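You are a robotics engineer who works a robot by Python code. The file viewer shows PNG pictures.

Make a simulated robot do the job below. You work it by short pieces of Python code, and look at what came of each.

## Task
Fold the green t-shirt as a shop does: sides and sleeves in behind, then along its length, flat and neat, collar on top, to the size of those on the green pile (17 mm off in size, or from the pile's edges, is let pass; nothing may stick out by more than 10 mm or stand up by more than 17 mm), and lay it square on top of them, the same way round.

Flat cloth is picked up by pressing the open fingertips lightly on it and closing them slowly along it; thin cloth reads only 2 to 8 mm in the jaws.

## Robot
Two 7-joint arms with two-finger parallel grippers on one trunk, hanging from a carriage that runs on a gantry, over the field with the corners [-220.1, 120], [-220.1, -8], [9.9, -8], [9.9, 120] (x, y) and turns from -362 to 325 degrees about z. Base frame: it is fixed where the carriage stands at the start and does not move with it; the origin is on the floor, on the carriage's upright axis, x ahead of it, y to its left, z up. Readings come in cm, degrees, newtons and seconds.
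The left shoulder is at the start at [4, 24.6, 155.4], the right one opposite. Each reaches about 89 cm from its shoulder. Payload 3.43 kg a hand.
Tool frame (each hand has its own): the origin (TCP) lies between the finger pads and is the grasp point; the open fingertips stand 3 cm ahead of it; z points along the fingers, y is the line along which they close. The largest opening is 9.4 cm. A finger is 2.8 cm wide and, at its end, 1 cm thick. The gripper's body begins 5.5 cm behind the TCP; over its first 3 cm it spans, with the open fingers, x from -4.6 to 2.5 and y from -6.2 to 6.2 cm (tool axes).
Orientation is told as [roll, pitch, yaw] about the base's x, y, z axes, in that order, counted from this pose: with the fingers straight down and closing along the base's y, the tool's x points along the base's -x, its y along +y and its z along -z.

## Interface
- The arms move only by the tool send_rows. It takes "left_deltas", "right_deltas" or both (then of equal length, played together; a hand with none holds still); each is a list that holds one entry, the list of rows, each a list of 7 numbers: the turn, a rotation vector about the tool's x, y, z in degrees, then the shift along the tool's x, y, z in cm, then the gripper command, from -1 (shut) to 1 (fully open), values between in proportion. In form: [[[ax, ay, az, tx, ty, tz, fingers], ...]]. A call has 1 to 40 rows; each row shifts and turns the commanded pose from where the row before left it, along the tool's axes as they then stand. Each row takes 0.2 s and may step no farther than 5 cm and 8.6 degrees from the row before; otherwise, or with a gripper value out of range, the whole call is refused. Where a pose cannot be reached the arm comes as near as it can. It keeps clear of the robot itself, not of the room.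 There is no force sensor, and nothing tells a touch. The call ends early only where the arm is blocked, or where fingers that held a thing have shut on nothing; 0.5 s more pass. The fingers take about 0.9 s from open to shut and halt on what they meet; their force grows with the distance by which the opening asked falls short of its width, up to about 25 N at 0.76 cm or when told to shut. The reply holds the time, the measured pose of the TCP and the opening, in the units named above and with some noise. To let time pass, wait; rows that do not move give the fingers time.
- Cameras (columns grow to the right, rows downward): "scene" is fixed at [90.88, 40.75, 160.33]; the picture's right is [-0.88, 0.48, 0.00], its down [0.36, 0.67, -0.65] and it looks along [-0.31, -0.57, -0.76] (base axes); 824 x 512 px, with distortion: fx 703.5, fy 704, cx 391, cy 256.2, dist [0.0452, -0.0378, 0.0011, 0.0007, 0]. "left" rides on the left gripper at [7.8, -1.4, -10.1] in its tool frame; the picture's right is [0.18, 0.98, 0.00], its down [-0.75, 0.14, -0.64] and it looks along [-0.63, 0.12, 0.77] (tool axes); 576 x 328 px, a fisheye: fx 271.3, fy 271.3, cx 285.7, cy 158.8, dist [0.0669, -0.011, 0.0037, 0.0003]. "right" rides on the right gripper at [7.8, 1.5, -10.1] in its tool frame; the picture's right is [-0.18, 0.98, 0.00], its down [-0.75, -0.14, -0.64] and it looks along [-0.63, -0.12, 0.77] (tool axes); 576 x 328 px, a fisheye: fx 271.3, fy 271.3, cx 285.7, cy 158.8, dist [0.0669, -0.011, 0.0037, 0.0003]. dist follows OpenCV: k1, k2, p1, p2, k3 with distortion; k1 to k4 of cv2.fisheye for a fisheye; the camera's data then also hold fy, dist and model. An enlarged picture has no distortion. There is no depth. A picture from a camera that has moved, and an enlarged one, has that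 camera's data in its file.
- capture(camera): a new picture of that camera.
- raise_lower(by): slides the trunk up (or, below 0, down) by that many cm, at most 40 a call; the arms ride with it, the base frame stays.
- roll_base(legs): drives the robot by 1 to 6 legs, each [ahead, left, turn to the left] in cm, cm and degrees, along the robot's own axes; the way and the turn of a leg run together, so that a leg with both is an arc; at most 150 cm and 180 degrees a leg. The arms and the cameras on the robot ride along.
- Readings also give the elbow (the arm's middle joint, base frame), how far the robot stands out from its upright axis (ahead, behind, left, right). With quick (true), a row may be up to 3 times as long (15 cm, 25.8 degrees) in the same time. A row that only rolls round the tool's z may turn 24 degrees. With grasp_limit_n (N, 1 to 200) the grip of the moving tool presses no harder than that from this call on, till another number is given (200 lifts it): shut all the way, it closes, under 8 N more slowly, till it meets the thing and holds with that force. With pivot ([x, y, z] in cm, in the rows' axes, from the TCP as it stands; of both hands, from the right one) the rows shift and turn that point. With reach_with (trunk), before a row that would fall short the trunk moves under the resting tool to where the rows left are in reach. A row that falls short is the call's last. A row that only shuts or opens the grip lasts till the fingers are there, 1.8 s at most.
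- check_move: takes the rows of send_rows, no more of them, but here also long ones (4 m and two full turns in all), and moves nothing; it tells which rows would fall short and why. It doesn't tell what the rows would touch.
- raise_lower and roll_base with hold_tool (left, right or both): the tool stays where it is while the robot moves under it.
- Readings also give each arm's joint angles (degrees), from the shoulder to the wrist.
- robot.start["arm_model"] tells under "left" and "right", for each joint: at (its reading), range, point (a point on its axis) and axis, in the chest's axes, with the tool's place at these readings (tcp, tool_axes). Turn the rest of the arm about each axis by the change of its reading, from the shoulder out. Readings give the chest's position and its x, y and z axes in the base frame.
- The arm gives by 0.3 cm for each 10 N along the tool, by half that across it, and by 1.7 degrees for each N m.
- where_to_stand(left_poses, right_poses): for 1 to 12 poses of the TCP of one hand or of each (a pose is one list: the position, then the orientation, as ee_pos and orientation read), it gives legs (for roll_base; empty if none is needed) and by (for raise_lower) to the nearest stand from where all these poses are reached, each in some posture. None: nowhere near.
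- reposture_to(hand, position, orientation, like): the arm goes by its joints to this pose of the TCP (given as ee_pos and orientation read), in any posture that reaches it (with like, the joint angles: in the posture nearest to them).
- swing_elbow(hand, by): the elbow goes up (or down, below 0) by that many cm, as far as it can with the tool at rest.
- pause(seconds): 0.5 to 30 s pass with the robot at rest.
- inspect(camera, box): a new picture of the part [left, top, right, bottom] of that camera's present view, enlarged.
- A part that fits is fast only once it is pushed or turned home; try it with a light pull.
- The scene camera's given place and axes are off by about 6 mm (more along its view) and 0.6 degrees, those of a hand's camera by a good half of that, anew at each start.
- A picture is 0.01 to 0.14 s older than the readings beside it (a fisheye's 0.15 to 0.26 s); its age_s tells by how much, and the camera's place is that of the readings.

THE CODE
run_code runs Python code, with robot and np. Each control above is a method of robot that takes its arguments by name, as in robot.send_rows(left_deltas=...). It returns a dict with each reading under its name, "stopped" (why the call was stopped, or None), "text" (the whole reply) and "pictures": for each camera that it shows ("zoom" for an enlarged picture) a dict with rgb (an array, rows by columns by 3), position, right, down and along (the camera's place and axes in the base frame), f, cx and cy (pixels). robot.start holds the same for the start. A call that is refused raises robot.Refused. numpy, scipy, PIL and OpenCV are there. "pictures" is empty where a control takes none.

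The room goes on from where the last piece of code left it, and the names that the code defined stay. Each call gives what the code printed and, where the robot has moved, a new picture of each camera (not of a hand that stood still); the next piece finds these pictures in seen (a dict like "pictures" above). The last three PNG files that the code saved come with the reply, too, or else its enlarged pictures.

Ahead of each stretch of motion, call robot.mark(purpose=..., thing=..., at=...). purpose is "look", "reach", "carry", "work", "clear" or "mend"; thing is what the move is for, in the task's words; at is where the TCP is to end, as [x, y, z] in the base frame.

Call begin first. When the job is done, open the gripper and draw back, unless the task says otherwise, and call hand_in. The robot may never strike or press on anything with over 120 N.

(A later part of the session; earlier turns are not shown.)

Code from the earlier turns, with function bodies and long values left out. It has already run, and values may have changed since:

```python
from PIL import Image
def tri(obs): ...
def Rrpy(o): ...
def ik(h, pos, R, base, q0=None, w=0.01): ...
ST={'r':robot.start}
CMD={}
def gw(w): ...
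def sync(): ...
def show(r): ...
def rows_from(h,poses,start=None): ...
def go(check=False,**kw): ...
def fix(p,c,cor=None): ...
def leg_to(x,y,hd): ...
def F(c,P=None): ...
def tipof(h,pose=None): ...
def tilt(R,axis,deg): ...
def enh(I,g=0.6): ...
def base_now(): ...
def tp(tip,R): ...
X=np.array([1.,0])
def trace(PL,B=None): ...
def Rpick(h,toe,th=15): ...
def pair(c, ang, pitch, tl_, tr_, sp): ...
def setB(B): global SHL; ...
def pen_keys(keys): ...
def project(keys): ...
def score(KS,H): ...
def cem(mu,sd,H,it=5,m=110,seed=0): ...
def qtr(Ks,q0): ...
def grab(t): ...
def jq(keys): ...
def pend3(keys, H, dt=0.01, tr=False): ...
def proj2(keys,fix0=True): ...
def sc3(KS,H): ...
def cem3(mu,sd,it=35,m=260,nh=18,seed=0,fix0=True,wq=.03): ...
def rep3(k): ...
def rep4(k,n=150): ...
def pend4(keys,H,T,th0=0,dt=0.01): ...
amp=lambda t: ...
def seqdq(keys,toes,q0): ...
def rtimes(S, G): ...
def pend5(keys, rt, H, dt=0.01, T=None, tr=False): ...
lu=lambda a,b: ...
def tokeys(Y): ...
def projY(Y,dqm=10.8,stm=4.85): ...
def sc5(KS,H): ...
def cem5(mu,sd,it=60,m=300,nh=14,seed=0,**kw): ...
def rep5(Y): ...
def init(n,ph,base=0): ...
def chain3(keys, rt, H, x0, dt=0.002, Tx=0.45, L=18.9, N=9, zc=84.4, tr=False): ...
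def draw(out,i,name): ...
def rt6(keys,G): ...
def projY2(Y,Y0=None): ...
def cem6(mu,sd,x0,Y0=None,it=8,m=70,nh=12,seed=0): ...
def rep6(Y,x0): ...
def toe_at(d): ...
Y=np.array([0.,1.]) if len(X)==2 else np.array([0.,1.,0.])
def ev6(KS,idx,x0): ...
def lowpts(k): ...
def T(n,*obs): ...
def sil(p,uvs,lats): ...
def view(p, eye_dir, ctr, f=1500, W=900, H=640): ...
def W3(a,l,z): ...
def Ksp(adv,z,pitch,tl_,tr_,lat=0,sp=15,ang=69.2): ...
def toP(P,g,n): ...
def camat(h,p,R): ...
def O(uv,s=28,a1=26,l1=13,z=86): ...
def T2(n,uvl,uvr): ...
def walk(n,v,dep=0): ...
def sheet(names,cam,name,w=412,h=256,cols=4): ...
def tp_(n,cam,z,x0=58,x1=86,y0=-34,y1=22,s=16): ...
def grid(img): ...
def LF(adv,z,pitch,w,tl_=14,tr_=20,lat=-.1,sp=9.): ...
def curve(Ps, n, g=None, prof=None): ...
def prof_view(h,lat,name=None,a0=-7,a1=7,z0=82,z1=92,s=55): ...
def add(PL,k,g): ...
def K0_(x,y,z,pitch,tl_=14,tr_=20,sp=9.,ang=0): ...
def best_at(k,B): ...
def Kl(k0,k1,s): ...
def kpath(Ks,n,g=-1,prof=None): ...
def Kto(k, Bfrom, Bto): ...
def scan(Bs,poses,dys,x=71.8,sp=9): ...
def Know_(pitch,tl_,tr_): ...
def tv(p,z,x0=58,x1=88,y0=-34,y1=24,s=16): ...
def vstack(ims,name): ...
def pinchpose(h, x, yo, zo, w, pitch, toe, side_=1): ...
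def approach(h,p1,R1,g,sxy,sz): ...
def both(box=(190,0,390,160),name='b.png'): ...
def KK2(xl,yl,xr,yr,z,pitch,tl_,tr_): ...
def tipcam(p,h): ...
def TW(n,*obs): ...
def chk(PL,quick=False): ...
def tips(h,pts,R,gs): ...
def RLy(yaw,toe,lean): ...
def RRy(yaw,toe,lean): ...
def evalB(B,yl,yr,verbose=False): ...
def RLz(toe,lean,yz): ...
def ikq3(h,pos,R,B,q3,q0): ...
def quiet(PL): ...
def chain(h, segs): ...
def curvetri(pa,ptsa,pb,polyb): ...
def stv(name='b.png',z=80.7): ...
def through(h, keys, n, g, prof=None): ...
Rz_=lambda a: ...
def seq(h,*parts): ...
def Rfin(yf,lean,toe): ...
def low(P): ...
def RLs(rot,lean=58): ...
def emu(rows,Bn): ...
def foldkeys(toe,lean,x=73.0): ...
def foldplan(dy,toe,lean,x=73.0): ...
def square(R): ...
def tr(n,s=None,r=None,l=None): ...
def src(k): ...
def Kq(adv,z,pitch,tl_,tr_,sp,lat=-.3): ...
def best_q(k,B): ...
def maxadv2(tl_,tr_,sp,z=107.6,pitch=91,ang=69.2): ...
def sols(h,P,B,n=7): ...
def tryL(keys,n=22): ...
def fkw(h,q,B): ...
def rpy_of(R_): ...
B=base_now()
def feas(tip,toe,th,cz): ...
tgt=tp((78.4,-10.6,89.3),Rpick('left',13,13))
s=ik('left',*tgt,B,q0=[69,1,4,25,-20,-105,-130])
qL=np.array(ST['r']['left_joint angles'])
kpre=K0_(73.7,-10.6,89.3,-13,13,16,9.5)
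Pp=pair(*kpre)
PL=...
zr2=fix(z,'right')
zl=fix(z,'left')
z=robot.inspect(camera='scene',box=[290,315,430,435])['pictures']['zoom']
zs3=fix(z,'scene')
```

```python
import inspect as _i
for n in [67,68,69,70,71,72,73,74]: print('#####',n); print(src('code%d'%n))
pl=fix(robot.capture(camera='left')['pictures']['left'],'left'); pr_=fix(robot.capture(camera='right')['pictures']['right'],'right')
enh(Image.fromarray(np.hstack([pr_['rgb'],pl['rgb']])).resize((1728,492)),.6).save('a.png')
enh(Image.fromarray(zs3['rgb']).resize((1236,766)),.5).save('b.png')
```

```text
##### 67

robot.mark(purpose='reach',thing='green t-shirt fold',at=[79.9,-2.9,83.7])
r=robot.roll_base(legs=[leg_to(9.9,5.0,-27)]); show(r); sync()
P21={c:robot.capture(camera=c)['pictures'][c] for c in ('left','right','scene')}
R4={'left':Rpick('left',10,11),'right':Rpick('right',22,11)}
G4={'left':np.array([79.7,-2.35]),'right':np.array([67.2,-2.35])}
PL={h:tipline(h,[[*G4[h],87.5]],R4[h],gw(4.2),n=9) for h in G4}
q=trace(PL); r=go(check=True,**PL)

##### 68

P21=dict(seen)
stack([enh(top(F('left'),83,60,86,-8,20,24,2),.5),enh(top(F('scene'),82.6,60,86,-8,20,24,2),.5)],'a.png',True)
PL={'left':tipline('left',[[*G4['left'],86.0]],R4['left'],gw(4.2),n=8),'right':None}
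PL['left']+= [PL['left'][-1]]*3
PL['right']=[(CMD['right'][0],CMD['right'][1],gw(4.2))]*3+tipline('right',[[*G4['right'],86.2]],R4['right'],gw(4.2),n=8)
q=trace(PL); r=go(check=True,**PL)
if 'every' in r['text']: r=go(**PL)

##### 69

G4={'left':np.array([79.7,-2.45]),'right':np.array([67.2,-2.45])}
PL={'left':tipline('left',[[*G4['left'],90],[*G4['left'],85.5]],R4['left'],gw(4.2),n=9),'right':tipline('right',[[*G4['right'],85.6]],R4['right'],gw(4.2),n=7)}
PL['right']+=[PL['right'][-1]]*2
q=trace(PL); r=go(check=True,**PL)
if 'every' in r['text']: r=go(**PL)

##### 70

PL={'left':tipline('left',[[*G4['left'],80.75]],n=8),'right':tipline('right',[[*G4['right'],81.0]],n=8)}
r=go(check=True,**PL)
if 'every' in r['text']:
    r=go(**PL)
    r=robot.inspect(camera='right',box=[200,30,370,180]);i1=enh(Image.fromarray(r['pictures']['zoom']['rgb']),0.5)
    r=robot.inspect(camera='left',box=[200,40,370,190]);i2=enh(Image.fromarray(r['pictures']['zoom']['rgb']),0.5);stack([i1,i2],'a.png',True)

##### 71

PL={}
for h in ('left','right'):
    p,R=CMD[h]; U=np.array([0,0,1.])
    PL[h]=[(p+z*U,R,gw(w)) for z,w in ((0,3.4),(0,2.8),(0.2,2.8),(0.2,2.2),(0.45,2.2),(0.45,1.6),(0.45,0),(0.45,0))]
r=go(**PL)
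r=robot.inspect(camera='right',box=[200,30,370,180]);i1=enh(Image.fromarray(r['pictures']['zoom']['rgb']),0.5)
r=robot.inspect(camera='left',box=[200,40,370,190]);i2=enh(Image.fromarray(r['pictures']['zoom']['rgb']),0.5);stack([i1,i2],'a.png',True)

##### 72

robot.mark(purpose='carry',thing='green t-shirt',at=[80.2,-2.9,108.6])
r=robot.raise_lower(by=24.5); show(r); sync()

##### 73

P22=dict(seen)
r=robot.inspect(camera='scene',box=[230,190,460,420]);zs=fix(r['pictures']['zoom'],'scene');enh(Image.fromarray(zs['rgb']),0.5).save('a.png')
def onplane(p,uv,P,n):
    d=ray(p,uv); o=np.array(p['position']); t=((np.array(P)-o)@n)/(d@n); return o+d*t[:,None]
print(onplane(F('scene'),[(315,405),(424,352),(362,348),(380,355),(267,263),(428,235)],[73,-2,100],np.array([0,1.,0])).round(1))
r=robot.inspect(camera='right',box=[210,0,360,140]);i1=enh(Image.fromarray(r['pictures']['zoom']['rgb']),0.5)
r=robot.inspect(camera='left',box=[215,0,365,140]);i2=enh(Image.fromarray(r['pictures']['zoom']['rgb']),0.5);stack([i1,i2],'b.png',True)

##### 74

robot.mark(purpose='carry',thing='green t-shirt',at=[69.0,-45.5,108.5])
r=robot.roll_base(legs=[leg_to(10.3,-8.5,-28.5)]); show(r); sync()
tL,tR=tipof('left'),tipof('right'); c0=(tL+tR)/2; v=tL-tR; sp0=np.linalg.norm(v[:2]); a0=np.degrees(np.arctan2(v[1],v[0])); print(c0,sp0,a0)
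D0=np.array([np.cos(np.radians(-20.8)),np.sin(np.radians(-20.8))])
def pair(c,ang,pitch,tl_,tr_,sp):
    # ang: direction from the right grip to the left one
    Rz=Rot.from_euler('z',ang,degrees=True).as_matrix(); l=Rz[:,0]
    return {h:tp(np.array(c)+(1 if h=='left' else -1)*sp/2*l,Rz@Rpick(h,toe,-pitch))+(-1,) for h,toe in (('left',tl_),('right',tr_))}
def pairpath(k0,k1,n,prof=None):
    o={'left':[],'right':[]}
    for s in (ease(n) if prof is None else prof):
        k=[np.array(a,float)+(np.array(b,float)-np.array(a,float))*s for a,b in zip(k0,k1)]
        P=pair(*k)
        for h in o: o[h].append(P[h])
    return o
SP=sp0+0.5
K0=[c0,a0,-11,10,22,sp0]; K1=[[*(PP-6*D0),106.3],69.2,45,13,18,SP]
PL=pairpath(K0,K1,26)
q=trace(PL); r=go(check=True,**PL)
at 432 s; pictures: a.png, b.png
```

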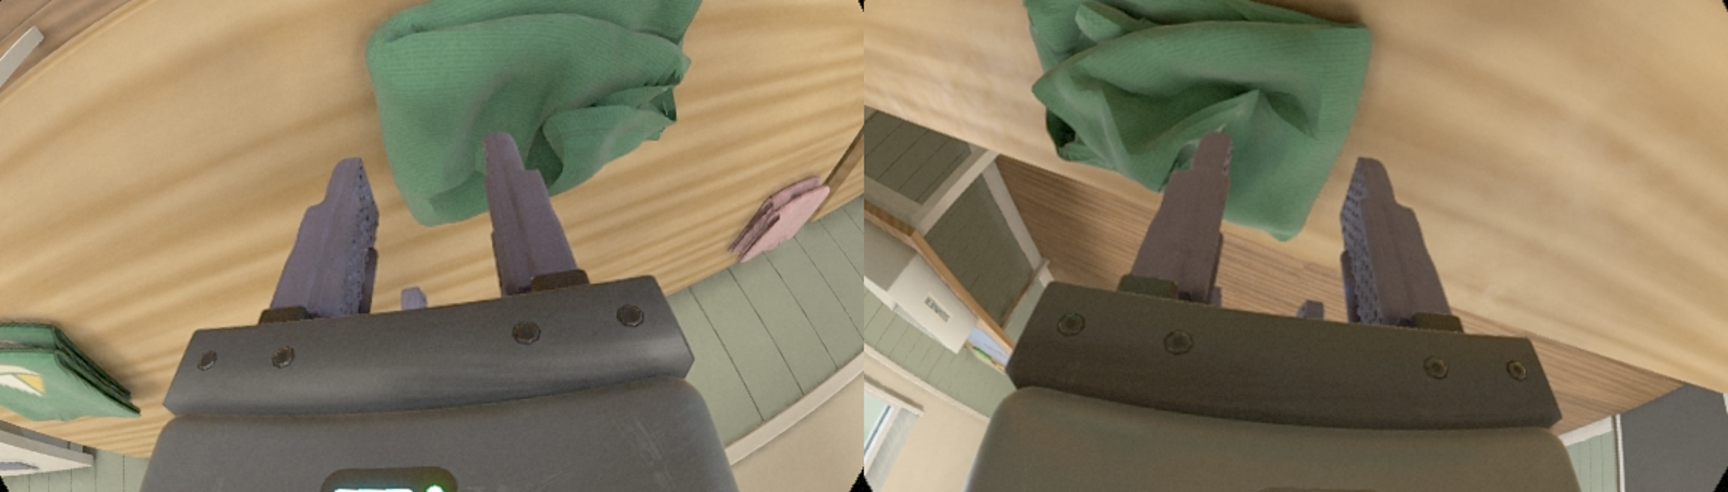

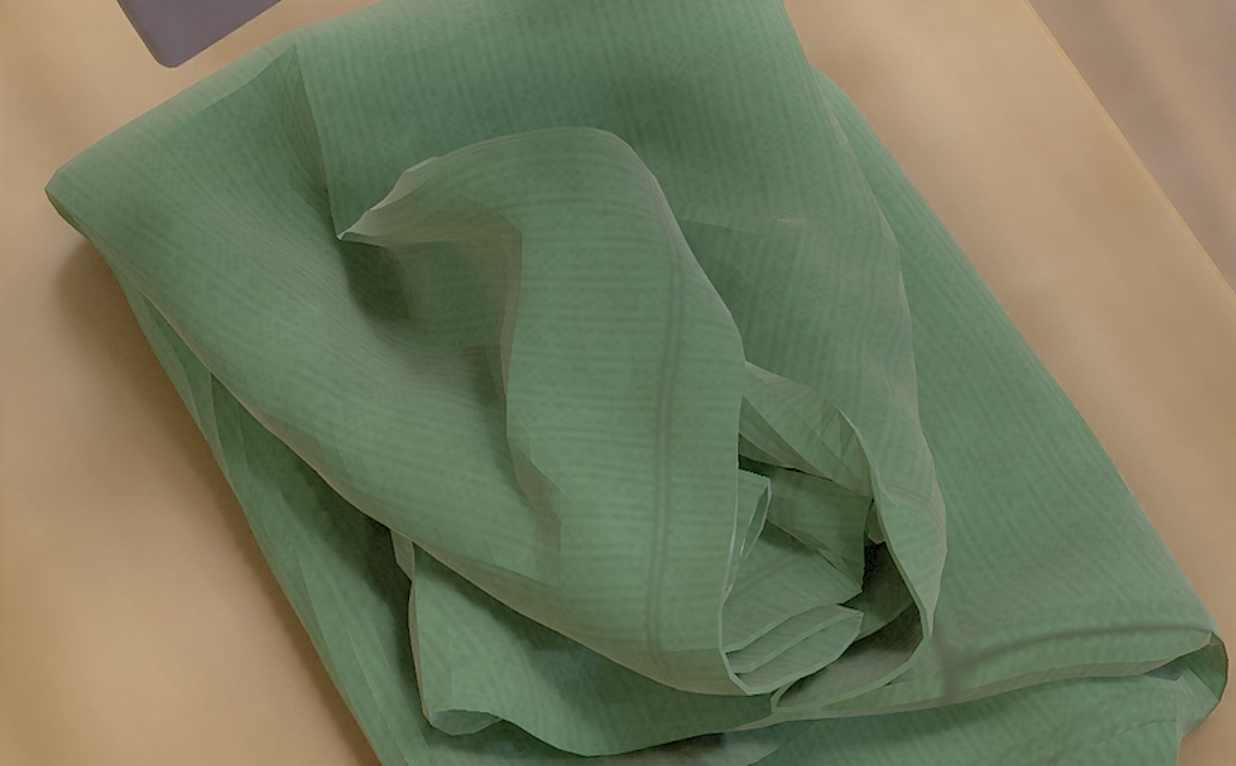

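```python
sc=fix(robot.capture(camera='scene')['pictures']['scene'],'scene')
enh(Image.fromarray(sc['rgb']).resize((1236,768)),.7).save('a.png')
enh(Image.fromarray(np.hstack([zr2['rgb'],zl['rgb']])).resize((1728,864)),.55).save('b.png')
a=tv(sc,83.5,60,88,-16,16,24); a.save('c.png')
print(base_now(), ST['r'].keys())
```

```text
(9.91, 1.47, -30.6, 123.6) dict_keys(['stopped', 'text', 'time', 'left_ee_pos', 'left_orientation', 'left_grip_width', 'left_joint angles', 'left_elbow', 'right_ee_pos', 'right_orientation', 'right_grip_width', 'right_joint angles', 'right_elbow', "left joints allow a turn about the tool's z of", "right joints allow a turn about the tool's z of", 'trunk travel left (down, up)', 'robot x, y, heading', 'stands out', 'chest position', 'chest axes', 'pictures'])
at 432 s; pictures: a.png, b.png, c.png
```

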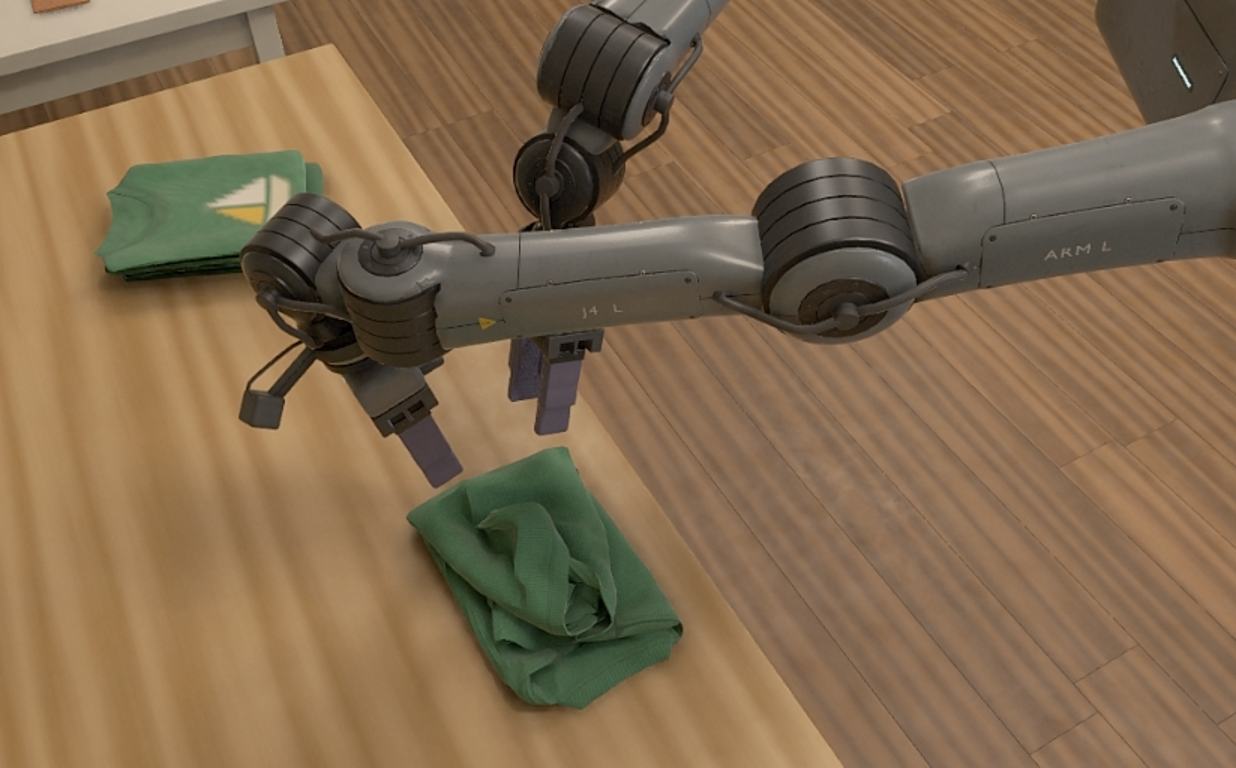

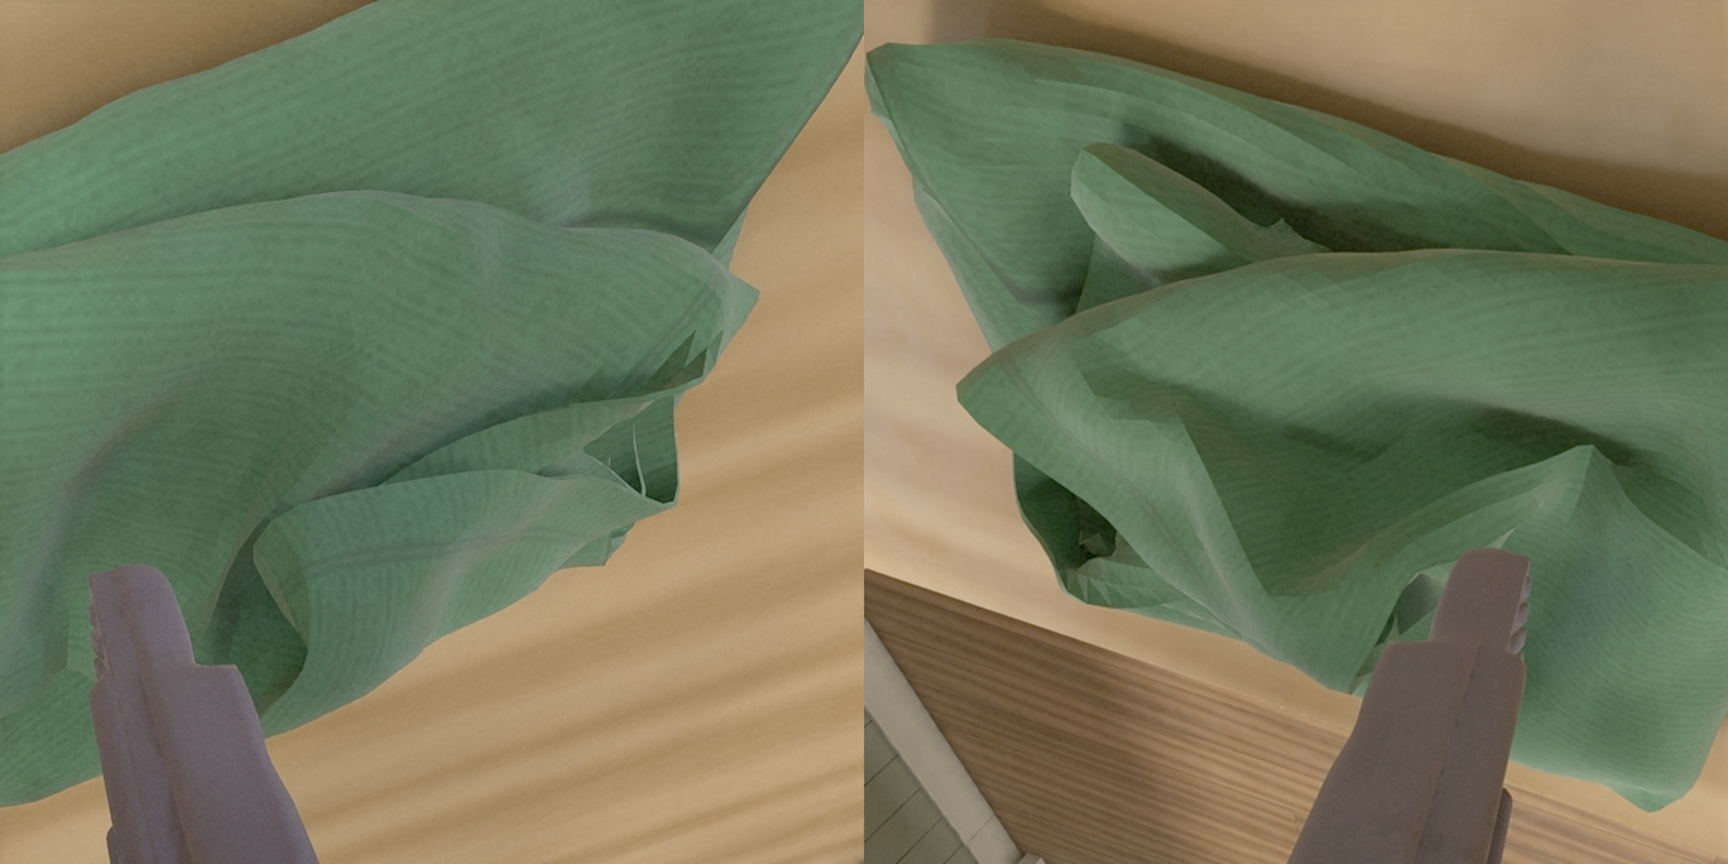

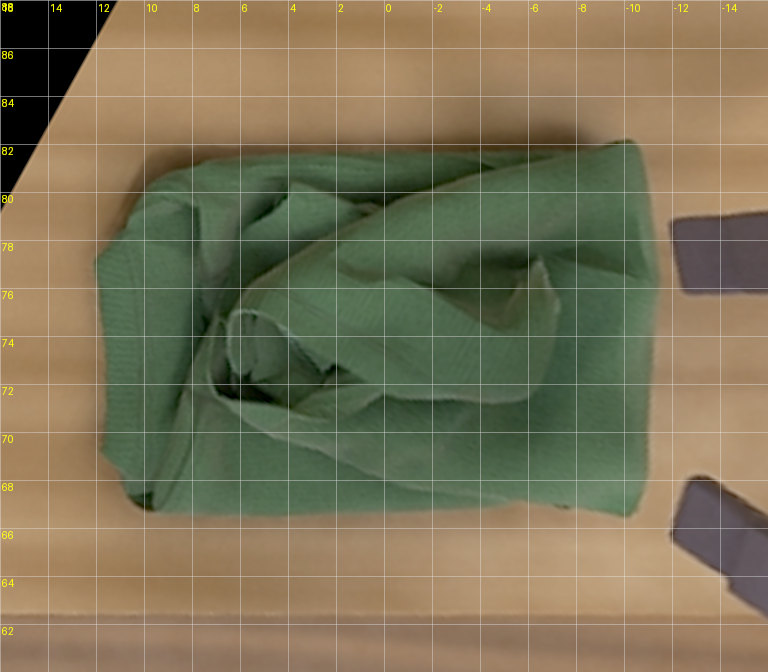

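```python
import linecache,re
zl=fix(robot.inspect(camera='left',box=[180,30,330,180])['pictures']['zoom'],'left')
zr2=fix(robot.inspect(camera='right',box=[300,10,450,160])['pictures']['zoom'],'right')
zs3=fix(robot.inspect(camera='scene',box=[290,310,430,440])['pictures']['zoom'],'scene')
print(zl['rgb'].shape,zr2['rgb'].shape,zs3['rgb'].shape)
enh(Image.fromarray(zl['rgb']),.42).resize((1152,1152),Image.BICUBIC).save('a.png')
enh(Image.fromarray(zr2['rgb']),.42).resize((1152,1152),Image.BICUBIC).save('b.png')
im=enh(Image.fromarray(zs3['rgb']),.42); im.resize((int(im.width*1.5),int(im.height*1.5)),Image.BICUBIC).save('c.png')
```

```text
(576, 576, 3) (576, 576, 3) (511, 824, 3)
at 432 s; pictures: a.png, b.png, c.png
```

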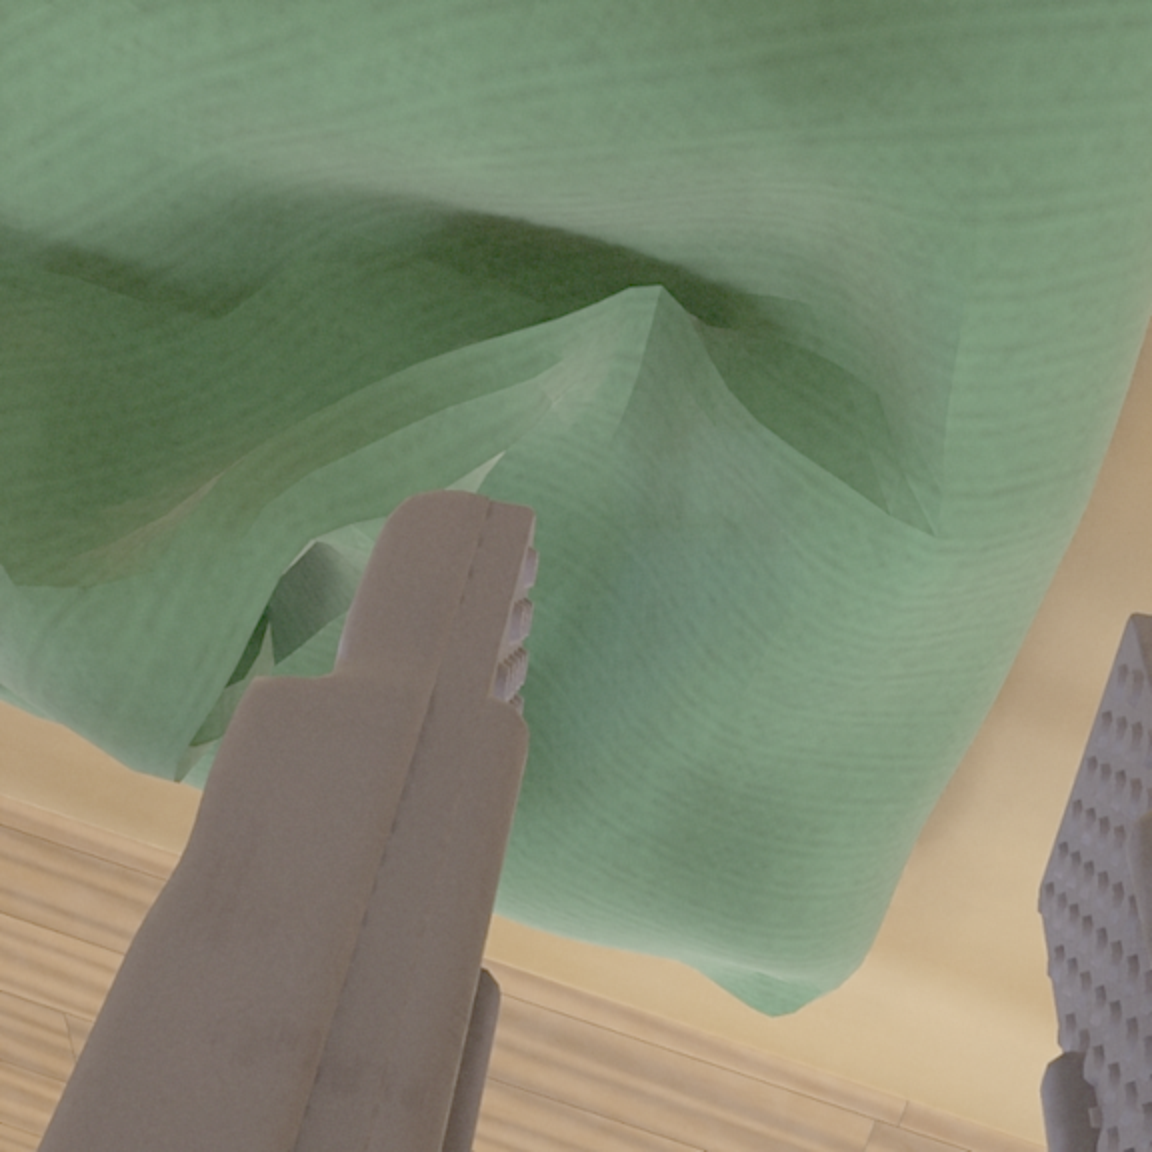

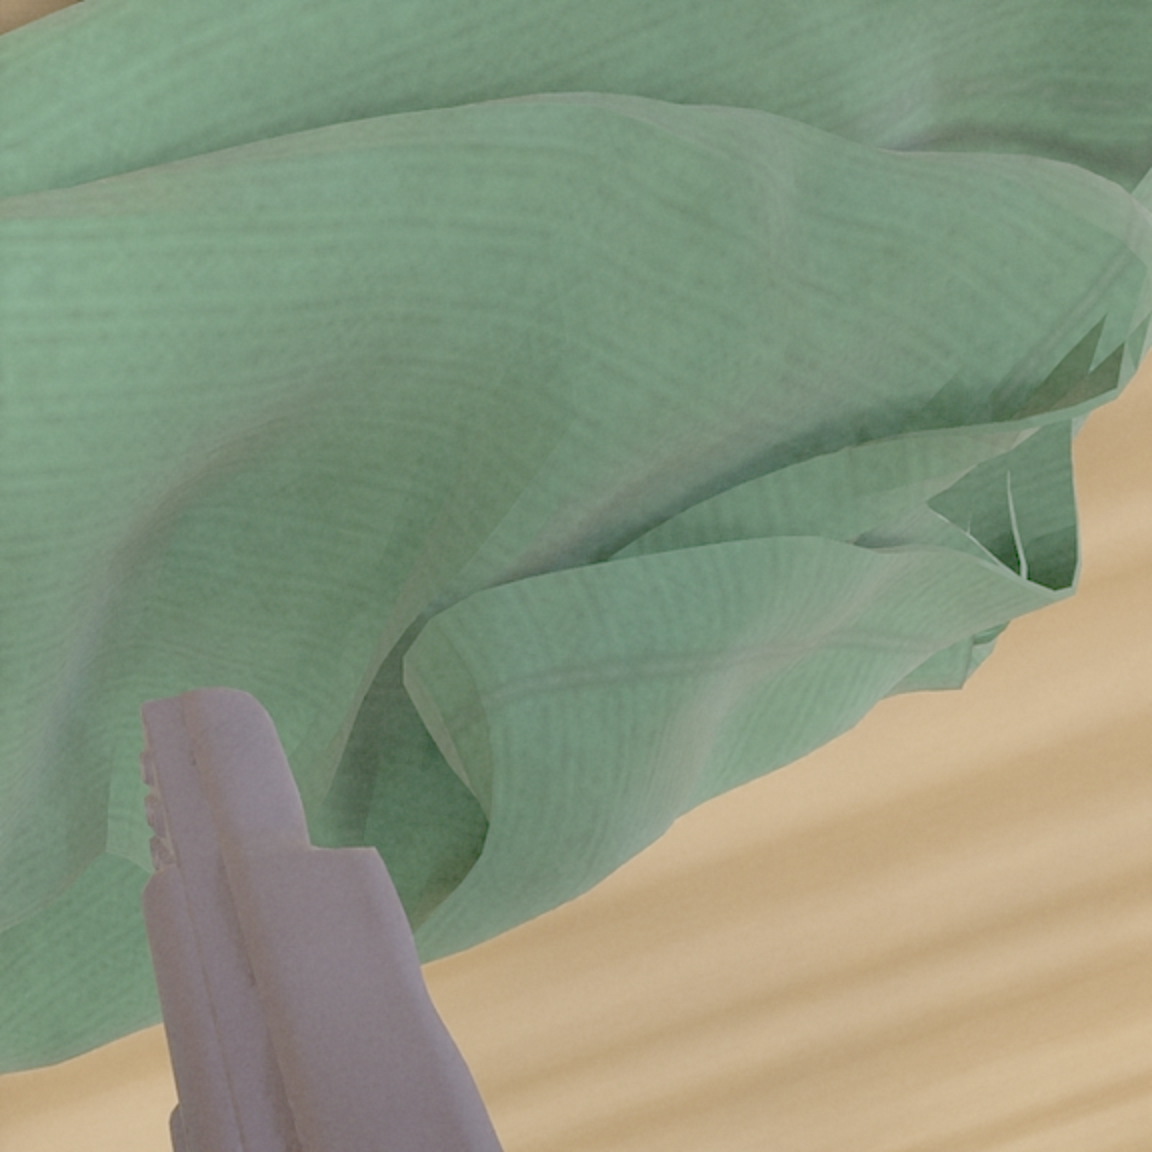

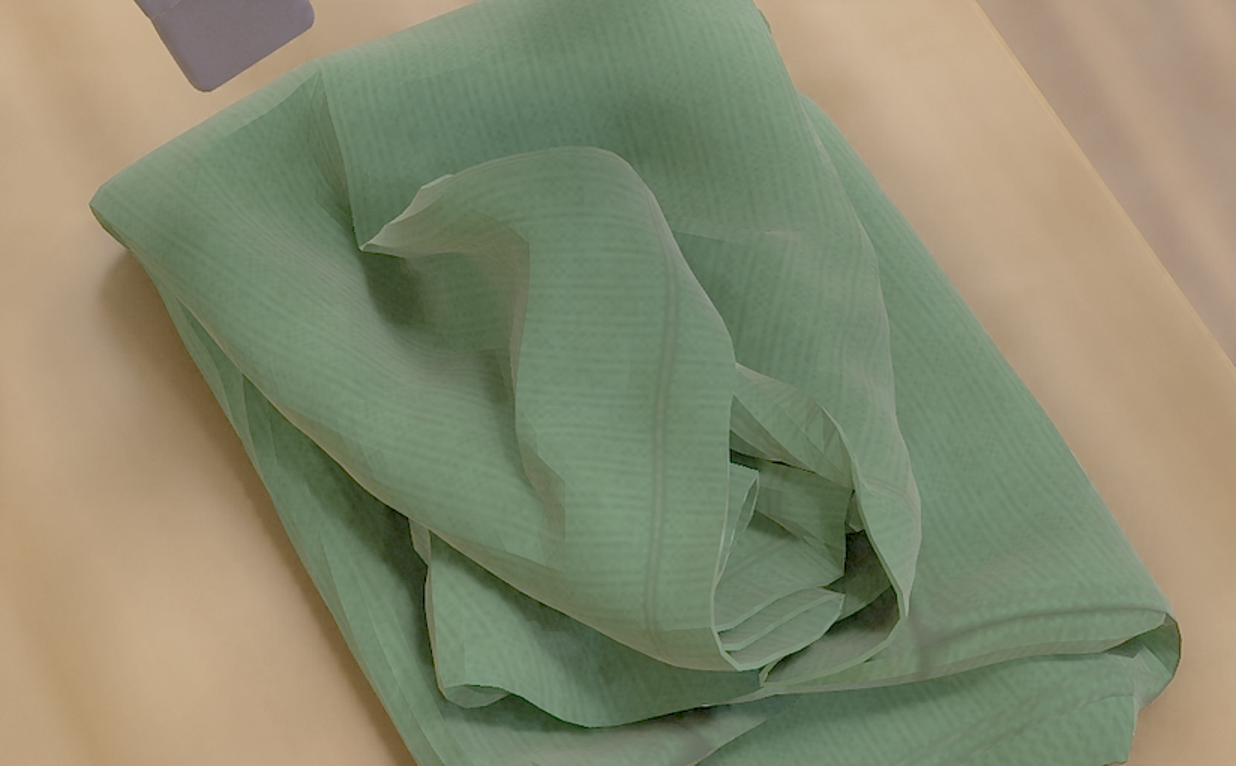

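```python
S=lambda *p:np.array(p)/1.5
H=lambda *p:np.array(p)/2.
print('dent',tri([(zs3,S(360,248)),(zl,H(660,287))]))
polyS=[S(*p) for p in [(360,248),(400,215),(425,185),(452,175),(500,155),(560,147),(600,150),(632,168),(660,200),(690,260),(733,345),(730,460),(712,630),(738,668)]]
print('right crest vs scene silhouette')
curvetri(zr2,[H(*p) for p in [(415,925),(480,860),(490,820),(490,700),(440,615),(405,660),(520,583),(620,557),(800,535),(1075,590)]],zs3,polyS)
print('left vs scene')
curvetri(zl,[H(*p) for p in [(550,400),(400,470),(315,540),(270,600),(178,780)]],zs3,polyS)
polyR=[H(*p) for p in [(415,925),(480,860),(490,820),(490,700),(440,615),(520,583),(620,557),(800,535)]]
print('left vs right')
curvetri(zl,[H(*p) for p in [(315,540),(270,600),(230,690),(178,780),(100,745),(0,690)]],zr2,polyR)
```

```text
dent (array([77.06, -7.29, 82.2 ]), [0.12, 0.12])
right crest vs scene silhouette
[207.5 462.5] [74.77 -4.54 87.62] [0.01, 0.01] [331. 104.]
[240. 430.] [73.56 -3.91 87.91] [0.0, 0.0] [373.  98.]
[245. 410.] [73.11 -3.75 87.74] [0.01, 0.01] [388.  99.]
[245. 350.] [72.16 -3.36 86.78] [0.0, 0.0] [422. 113.]
[220.  307.5] [71.75 -3.45 85.59] [0.01, 0.01] [434. 126.]
[202.5 330. ] [71.97 -4.02 85.88] [0.01, 0.01] [419. 111.]
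[260.  291.5] [71.75 -2.38 85.5 ] [0.01, 0.01] [450. 152.]
[310.  278.5] [71.86 -1.1  85.54] [0.0, 0.0] [465. 183.]
[400.  267.5] [72.21  1.13 85.83] [0.0, 0.0] [488. 237.]
[537.5 295. ] [75.42  6.28 85.41] [0.0, 0.0] [475. 421.]
left vs scene
[275. 200.] [76.21 -6.67 83.75] [0.0, 0.0] [270. 140.]
[200. 235.] [76.21 -5.73 85.61] [0.0, 0.0] [278. 130.]
[157.5 270. ] [75.83 -5.23 86.59] [0.0, 0.0] [293. 120.]
[135. 300.] [75.25 -4.92 87.03] [0.0, 0.0] [312. 112.]
[ 89. 390.] [72.64 -3.84 87.44] [0.12, 0.12] [400. 100.]
left vs right
[157.5 270. ] [75.69 -4.67 86.71] [0.56, 0.56] [208. 462.]
[135. 300.] [75.22 -4.63 87.15] [0.31, 0.31] [208. 462.]
[115. 345.] [71.89 -3.4  85.41] [0.05, 0.05] [220. 307.]
[ 89. 390.] [71.02 -3.15 86.28] [0.0, 0.0] [248. 296.]
[ 50.  372.5] [71.13 -2.12 86.23] [0.0, 0.0] [289. 284.]
[  0. 345.] [71.44 -0.83 86.16] [0.01, 0.01] [337. 275.]
at 432 s; pictures: none, as the robot has not moved
```

```python
print(ST['r']["left joints allow a turn about the tool's z of"],ST['r']['left_joint angles'],ST['r']['right_joint angles'])
def RL(toe,th,yz=0): return Rz_(yz)@Rpick('left',toe,th) if yz==0 else tilt(tilt(Rrpy([0,0,-179.9+yz]),Y,toe),X,th)
def planA(toe,th,yz0,yz1,toe1=0,th1=5):
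    R1=RL(toe,th,yz0); c=np.array((73.4,-2.7,85.5))
    a=seq('left',lambda:through('left',[(c-4.2*R1[:,2]+[.6,-.6,0],R1),(c,R1)],10,gw(4.4)))
    return a,R1,c
rr=through('right',[((66.0,-18.0,90.5),CMD['right'][1])],7,gw(4.4)); rr+=[rr[-1]]*3
for toe,th,yz in ((13,13,0),(8,20,0),(0,20,0),(0,25,0),(0,20,15),(-8,25,15),(0,13,0)):
    a,R1,c=planA(toe,th,yz,0)
    print(toe,th,yz,quiet({'left':a,'right':rr}))
```

```text
[50.0, -120.0] [68.1, 0.8, 4.3, 20.7, -28.2, -108.6, -121.6] [89.9, -15.9, -107.1, 47.1, -56.3, 12.0, 130.2]
13 13 0 left hand would fall short: row 5, 6, 9 (row 5: joint 4, 6 at its end (1 is at the shoulder); short by 0.4 cm and 0.0 degrees; ano
8 20 0 left hand would fall short: row 5, 6, 8 (row 5: joint 4, 6 at its end (1 is at the shoulder); short by 0.4 cm and 0.0 degrees; ano
0 20 0 left hand would fall short: row 4, 5, 6, 7, 8 (row 4: joint 5, 6 at its end (1 is at the shoulder); short by 0.6 cm and 1.0 degree
0 25 0 left hand would fall short: row 5, 6, 7, 8 (row 5: joint 4, 5, 6 at its end (1 is at the shoulder); short by 0.9 cm and 2.0 degree
0 20 15 left hand would fall short: row 4, 5, 6, 7, 8 (row 4: joint 5, 6 at its end (1 is at the shoulder); short by 0.6 cm and 1.0 degree
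-8 25 15 left hand would fall short: row 4, 5, 6, 7, 8 (row 4: joint 5, 6 at its end (1 is at the shoulder); short by 1.3 cm and 5.0 degree
0 13 0 left hand would fall short: row 4, 5, 6, 7, 8 (row 4: joint 5, 6 at its end (1 is at the shoulder); short by 1.4 cm and 2.0 degree
at 432 s; pictures: scene
```

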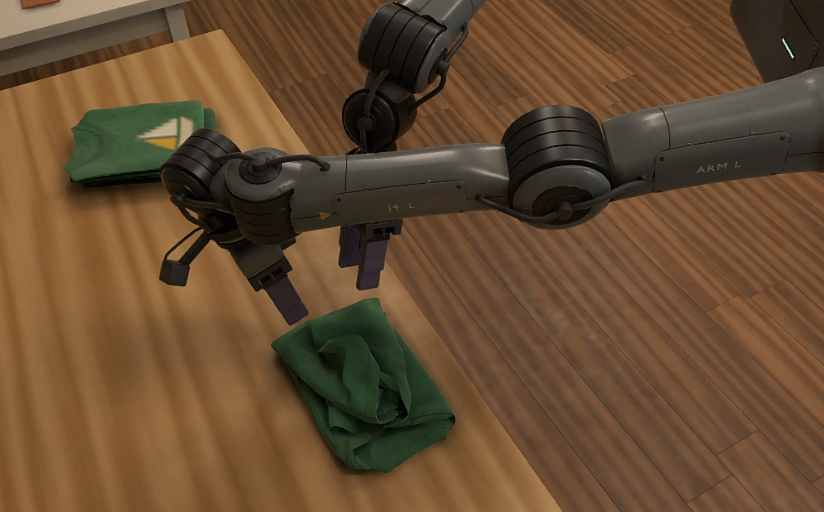

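```python
print([j['range'] for j in robot.start['arm_model']['left']['joints']] if 'joints' in robot.start['arm_model']['left'] else robot.start['arm_model']['left'].keys())
B=base_now()
for toe,th in ((13,13),(8,20),(0,13),(5,5)):
    P=tp((73.4,-2.7,85.5),RL(toe,th))
    print(toe,th,[s.astype(int).tolist() for s in sols('left',P,B)])
a,R1,c=planA(8,20,0,0)
print(robot.check_move(left_deltas=[rows_from('left',a)],right_deltas=[rows_from('right',rr)])['text'])
```

```text
dict_keys(['at', 'range', 'point', 'axis', 'slides', 'tcp', 'tool_axes'])
13 13 []
8 20 []
0 13 []
5 5 []
left hand would fall short: row 5, 6, 8 (row 5: joint 4, 6 at its end (1 is at the shoulder); short by 0.4 cm and 0.0 degrees; another posture of the arm reaches the last pose; with reach_with the robot looks for a place from which the rows are in reach)
at 432 s; pictures: scene
```

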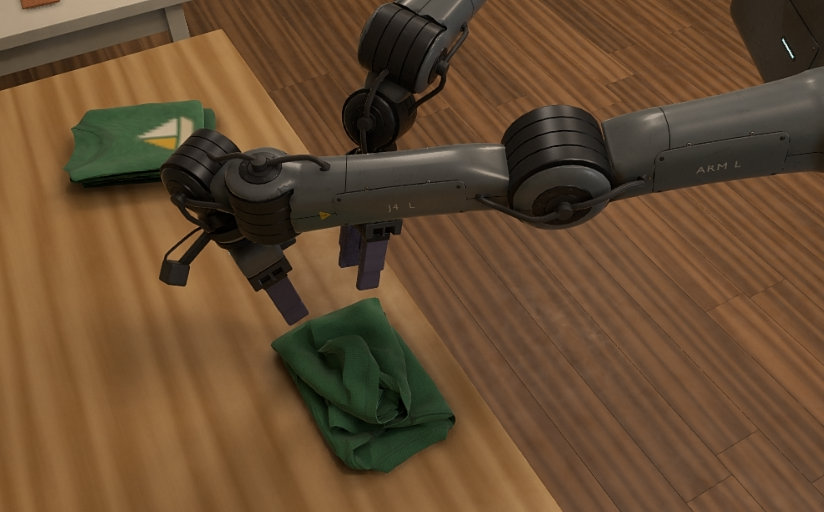

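```python
robot.mark(purpose='mend',thing='green t-shirt (lagging hem panel)',at=list(tp((73.4,-2.8,85.4),CMD['left'][1])[0]))
r=robot.roll_base(legs=[leg_to(5.75,8.3,-30.6)]); show(r); sync(); print(r['stopped'],tipof('left').round(2),tipof('right').round(2),base_now())
za,zb=both((200,10,400,210),'a.png')
```

```text
t 433.6 stopped None chest [6.13, 8.19, 123.6] base [6.24, 8.52, -30.7]
  left [75.36, -4.51, 92.2] [-13.4, -12.5, -177.2] w 4.41 q [68.1, 0.8, 4.3, 20.7, -28.2, -108.6, -121.6]
  right [64.35, -4.5, 92.2] [13.5, -15.7, -3.9] w 4.41 q [89.9, -16.0, -107.1, 47.0, -56.3, 12.1, 130.1]
None [74.7  -3.85 89.35] [65.19 -3.85 89.39] (6.13, 8.19, -30.7, 123.6)
at 434 s; pictures: scene, right, left, a.png
```

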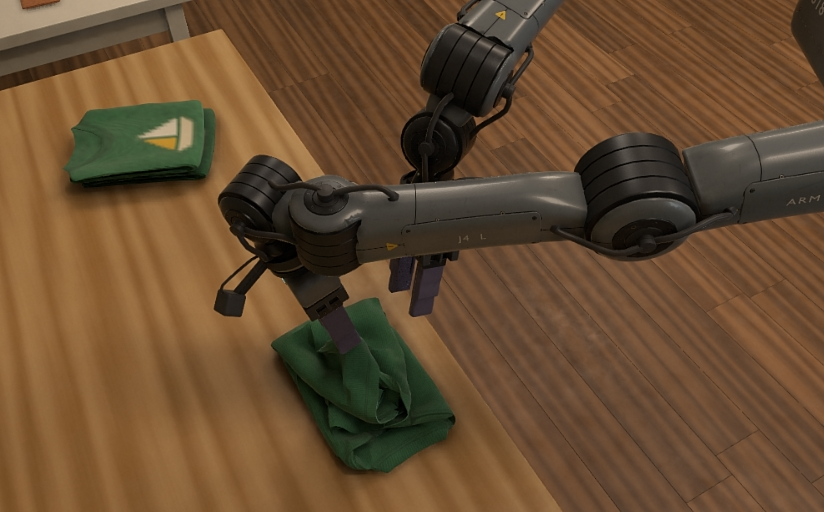

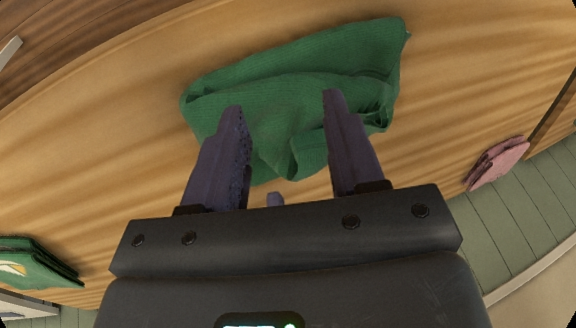

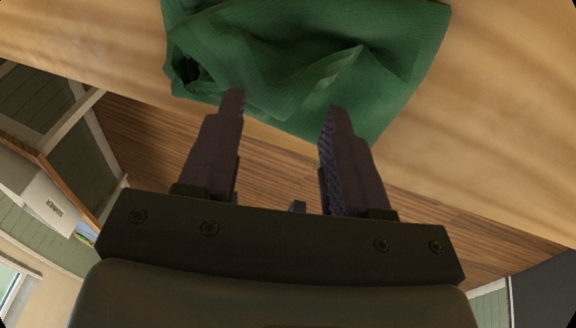

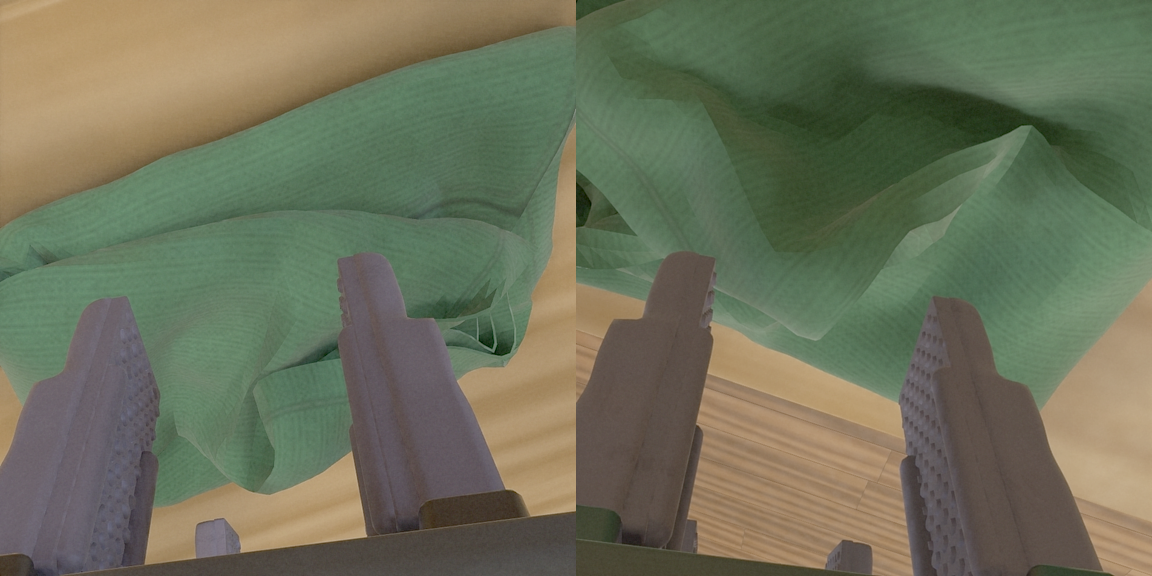

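```python
R1=CMD['left'][1]; c=np.array((73.9,-3.1,85.3))
rows=through('left',[(c,R1)],6,gw(4.4))
rows+=[tp(c+[0,0,dz],R1)+(g,) for dz,g in ((0,gw(3.4)),(0,gw(2.5)),(0,gw(1.6)),(0,-1),(0,-1))]
PL={'left':rows}
if chk(PL):
    go(**PL); za,zb=both((200,10,400,210),'a.png')
```

```text
every row is in reach {'left': (1.1, 0.0)}
t 441.9 stopped None chest [6.09, 8.24, 123.6] base [6.23, 8.54, -30.7]
  left [74.53, -3.73, 88.1] [-13.4, -12.6, -177.2] w 0.33 q [64.3, 1.3, 3.2, 21.4, -29.5, -105.2, -120.5]
  right [64.31, -4.45, 92.18] [13.5, -15.6, -3.9] w 4.41 q [89.9, -16.0, -107.1, 47.0, -56.3, 12.1, 130.1]
  err left [-0.03  0.03 -0.05]
at 442 s; pictures: scene, left, a.png
```

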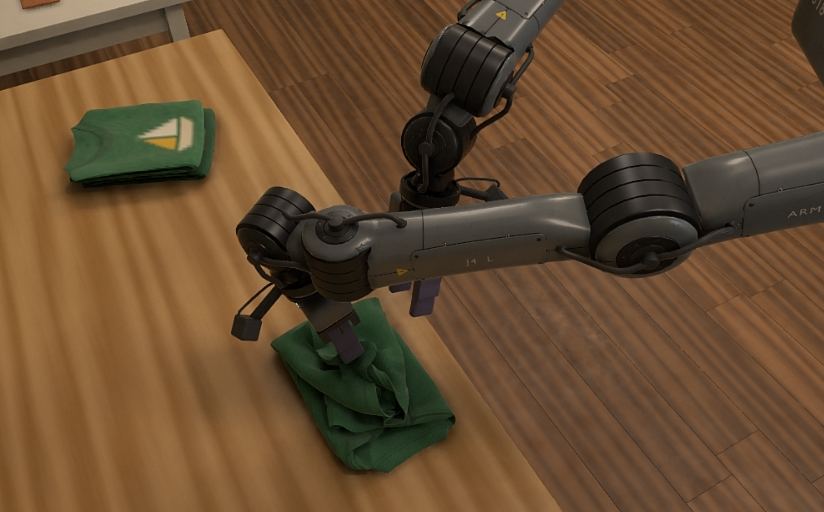

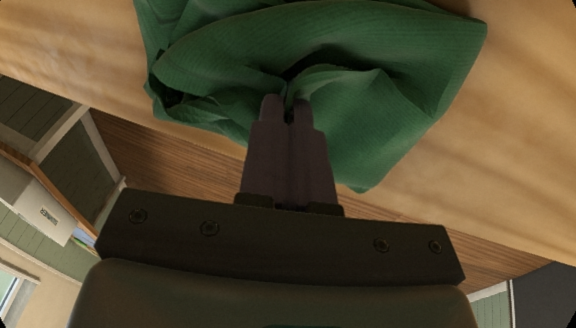

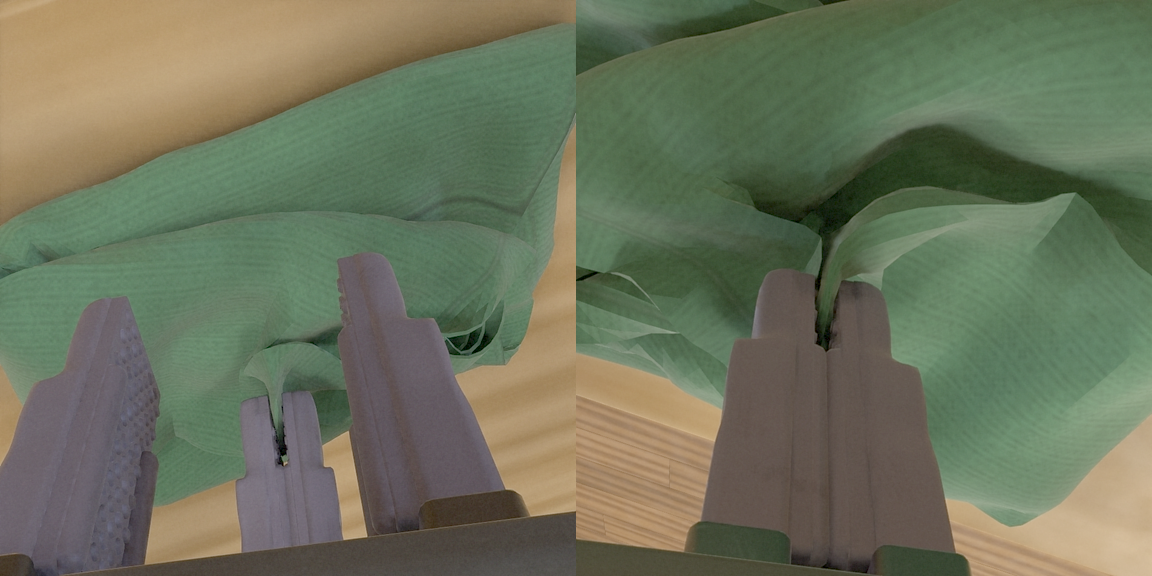

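```python
ok=False
for toe,th in ((6,-2),(4,-6),(0,-8)):
    k1=((73.6,1.8,86.6),RL(toe,th,-42)); k2=((73.3,5.2,85.0),RL(toe-3,th-6,-46))
    a=through('left',[((73.8,-1.2,86.5),RL((13+toe)/2,(13+th)/2,-20)),k1],9,-1)
    full=seq('left',lambda:a,lambda:through('left',[k2],5,-1),lambda:through('left',[((74,5,91),k2[1])],4,-1))
    t=quiet({'left':full}); print(toe,th,t)
    if 'every row' in t: ok=True; break
if ok and chk({'left':a}):
    trace({'left':a})
    go(left=a)
    zr2=fix(robot.inspect(camera='right',box=[170,0,420,200])['pictures']['zoom'],'right'); enh(Image.fromarray(zr2['rgb']),.5).resize((1152,922),Image.BICUBIC).save('b.png')
    zs3=fix(robot.inspect(camera='scene',box=[255,285,475,480])['pictures']['zoom'],'scene'); enh(Image.fromarray(zs3['rgb']),.45).resize((1236,767),Image.BICUBIC).save('a.png')
```

```text
6 -2 left hand would fall short: row 15, 16, 17, 18 (row 15: joint 6, 7 at its end (1 is at the shoulder); short by 1.0 cm and 0.0 degr
4 -6 left hand would fall short: row 16, 17, 18 (row 16: joint 6, 7 at its end (1 is at the shoulder); short by 2.2 cm and 0.0 degrees;
0 -8 left hand would fall short: row 17, 18 (row 17: joint 6, 7 at its end (1 is at the shoulder); short by 2.3 cm and 0.0 degrees; ano
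at 442 s; pictures: scene
```

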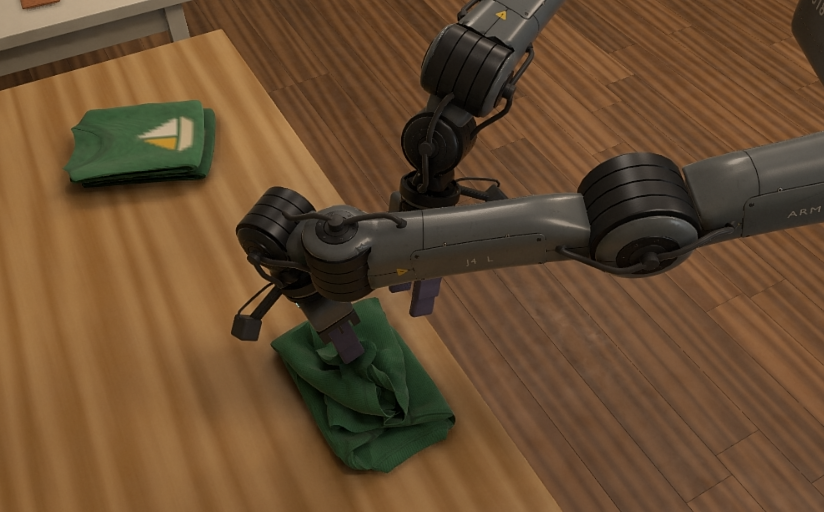

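```python
toe,th=3,-6
k1=((73.6,1.8,86.6),RL(toe,th,-40))
a=through('left',[((73.8,-1.2,86.5),RL((13+toe)/2,(13+th)/2,-20)),k1],10,-1)
if chk({'left':a}):
    trace({'left':a})
    go(left=a)
    zr2=fix(robot.inspect(camera='right',box=[170,0,420,200])['pictures']['zoom'],'right'); enh(Image.fromarray(zr2['rgb']),.5).resize((1152,922),Image.BICUBIC).save('b.png')
    zs3=fix(robot.inspect(camera='scene',box=[255,285,475,480])['pictures']['zoom'],'scene'); enh(Image.fromarray(zs3['rgb']),.45).resize((1236,767),Image.BICUBIC).save('a.png')
```

```text
every row is in reach {'left': (0.9, 6.5)}
[(2.3, 0), (2.8, 0), (4.4, 0), (3.6, 0), (2.8, 0.08), (3.5, 0.87), (3.9, 1.6), (4.2, 2.22), (4.2, 2.54), (4.6, 2.64)]
{'left': array([  54.,    2.,   34.,   43.,  -79., -110., -133.]), 'right': array([  89.9,  -16. , -107.1,   47. ,  -56.3,   12.1,  130.1])}
t 444.3 stopped None chest [6.09, 8.23, 123.53] base [6.23, 8.54, -30.7]
  left [73.66, 2.2, 89.53] [6.7, 1.8, 140.0] w 0.33 q [43.5, -6.6, 32.4, 68.3, -50.5, -115.5, -162.3]
  right [64.31, -4.46, 92.18] [13.5, -15.6, -3.9] w 4.41 q [90.0, -16.0, -107.0, 47.1, -56.4, 12.1, 130.1]
  err left [-0.1   0.09 -0.05]
at 445 s; pictures: scene, left, b.png, a.png
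```

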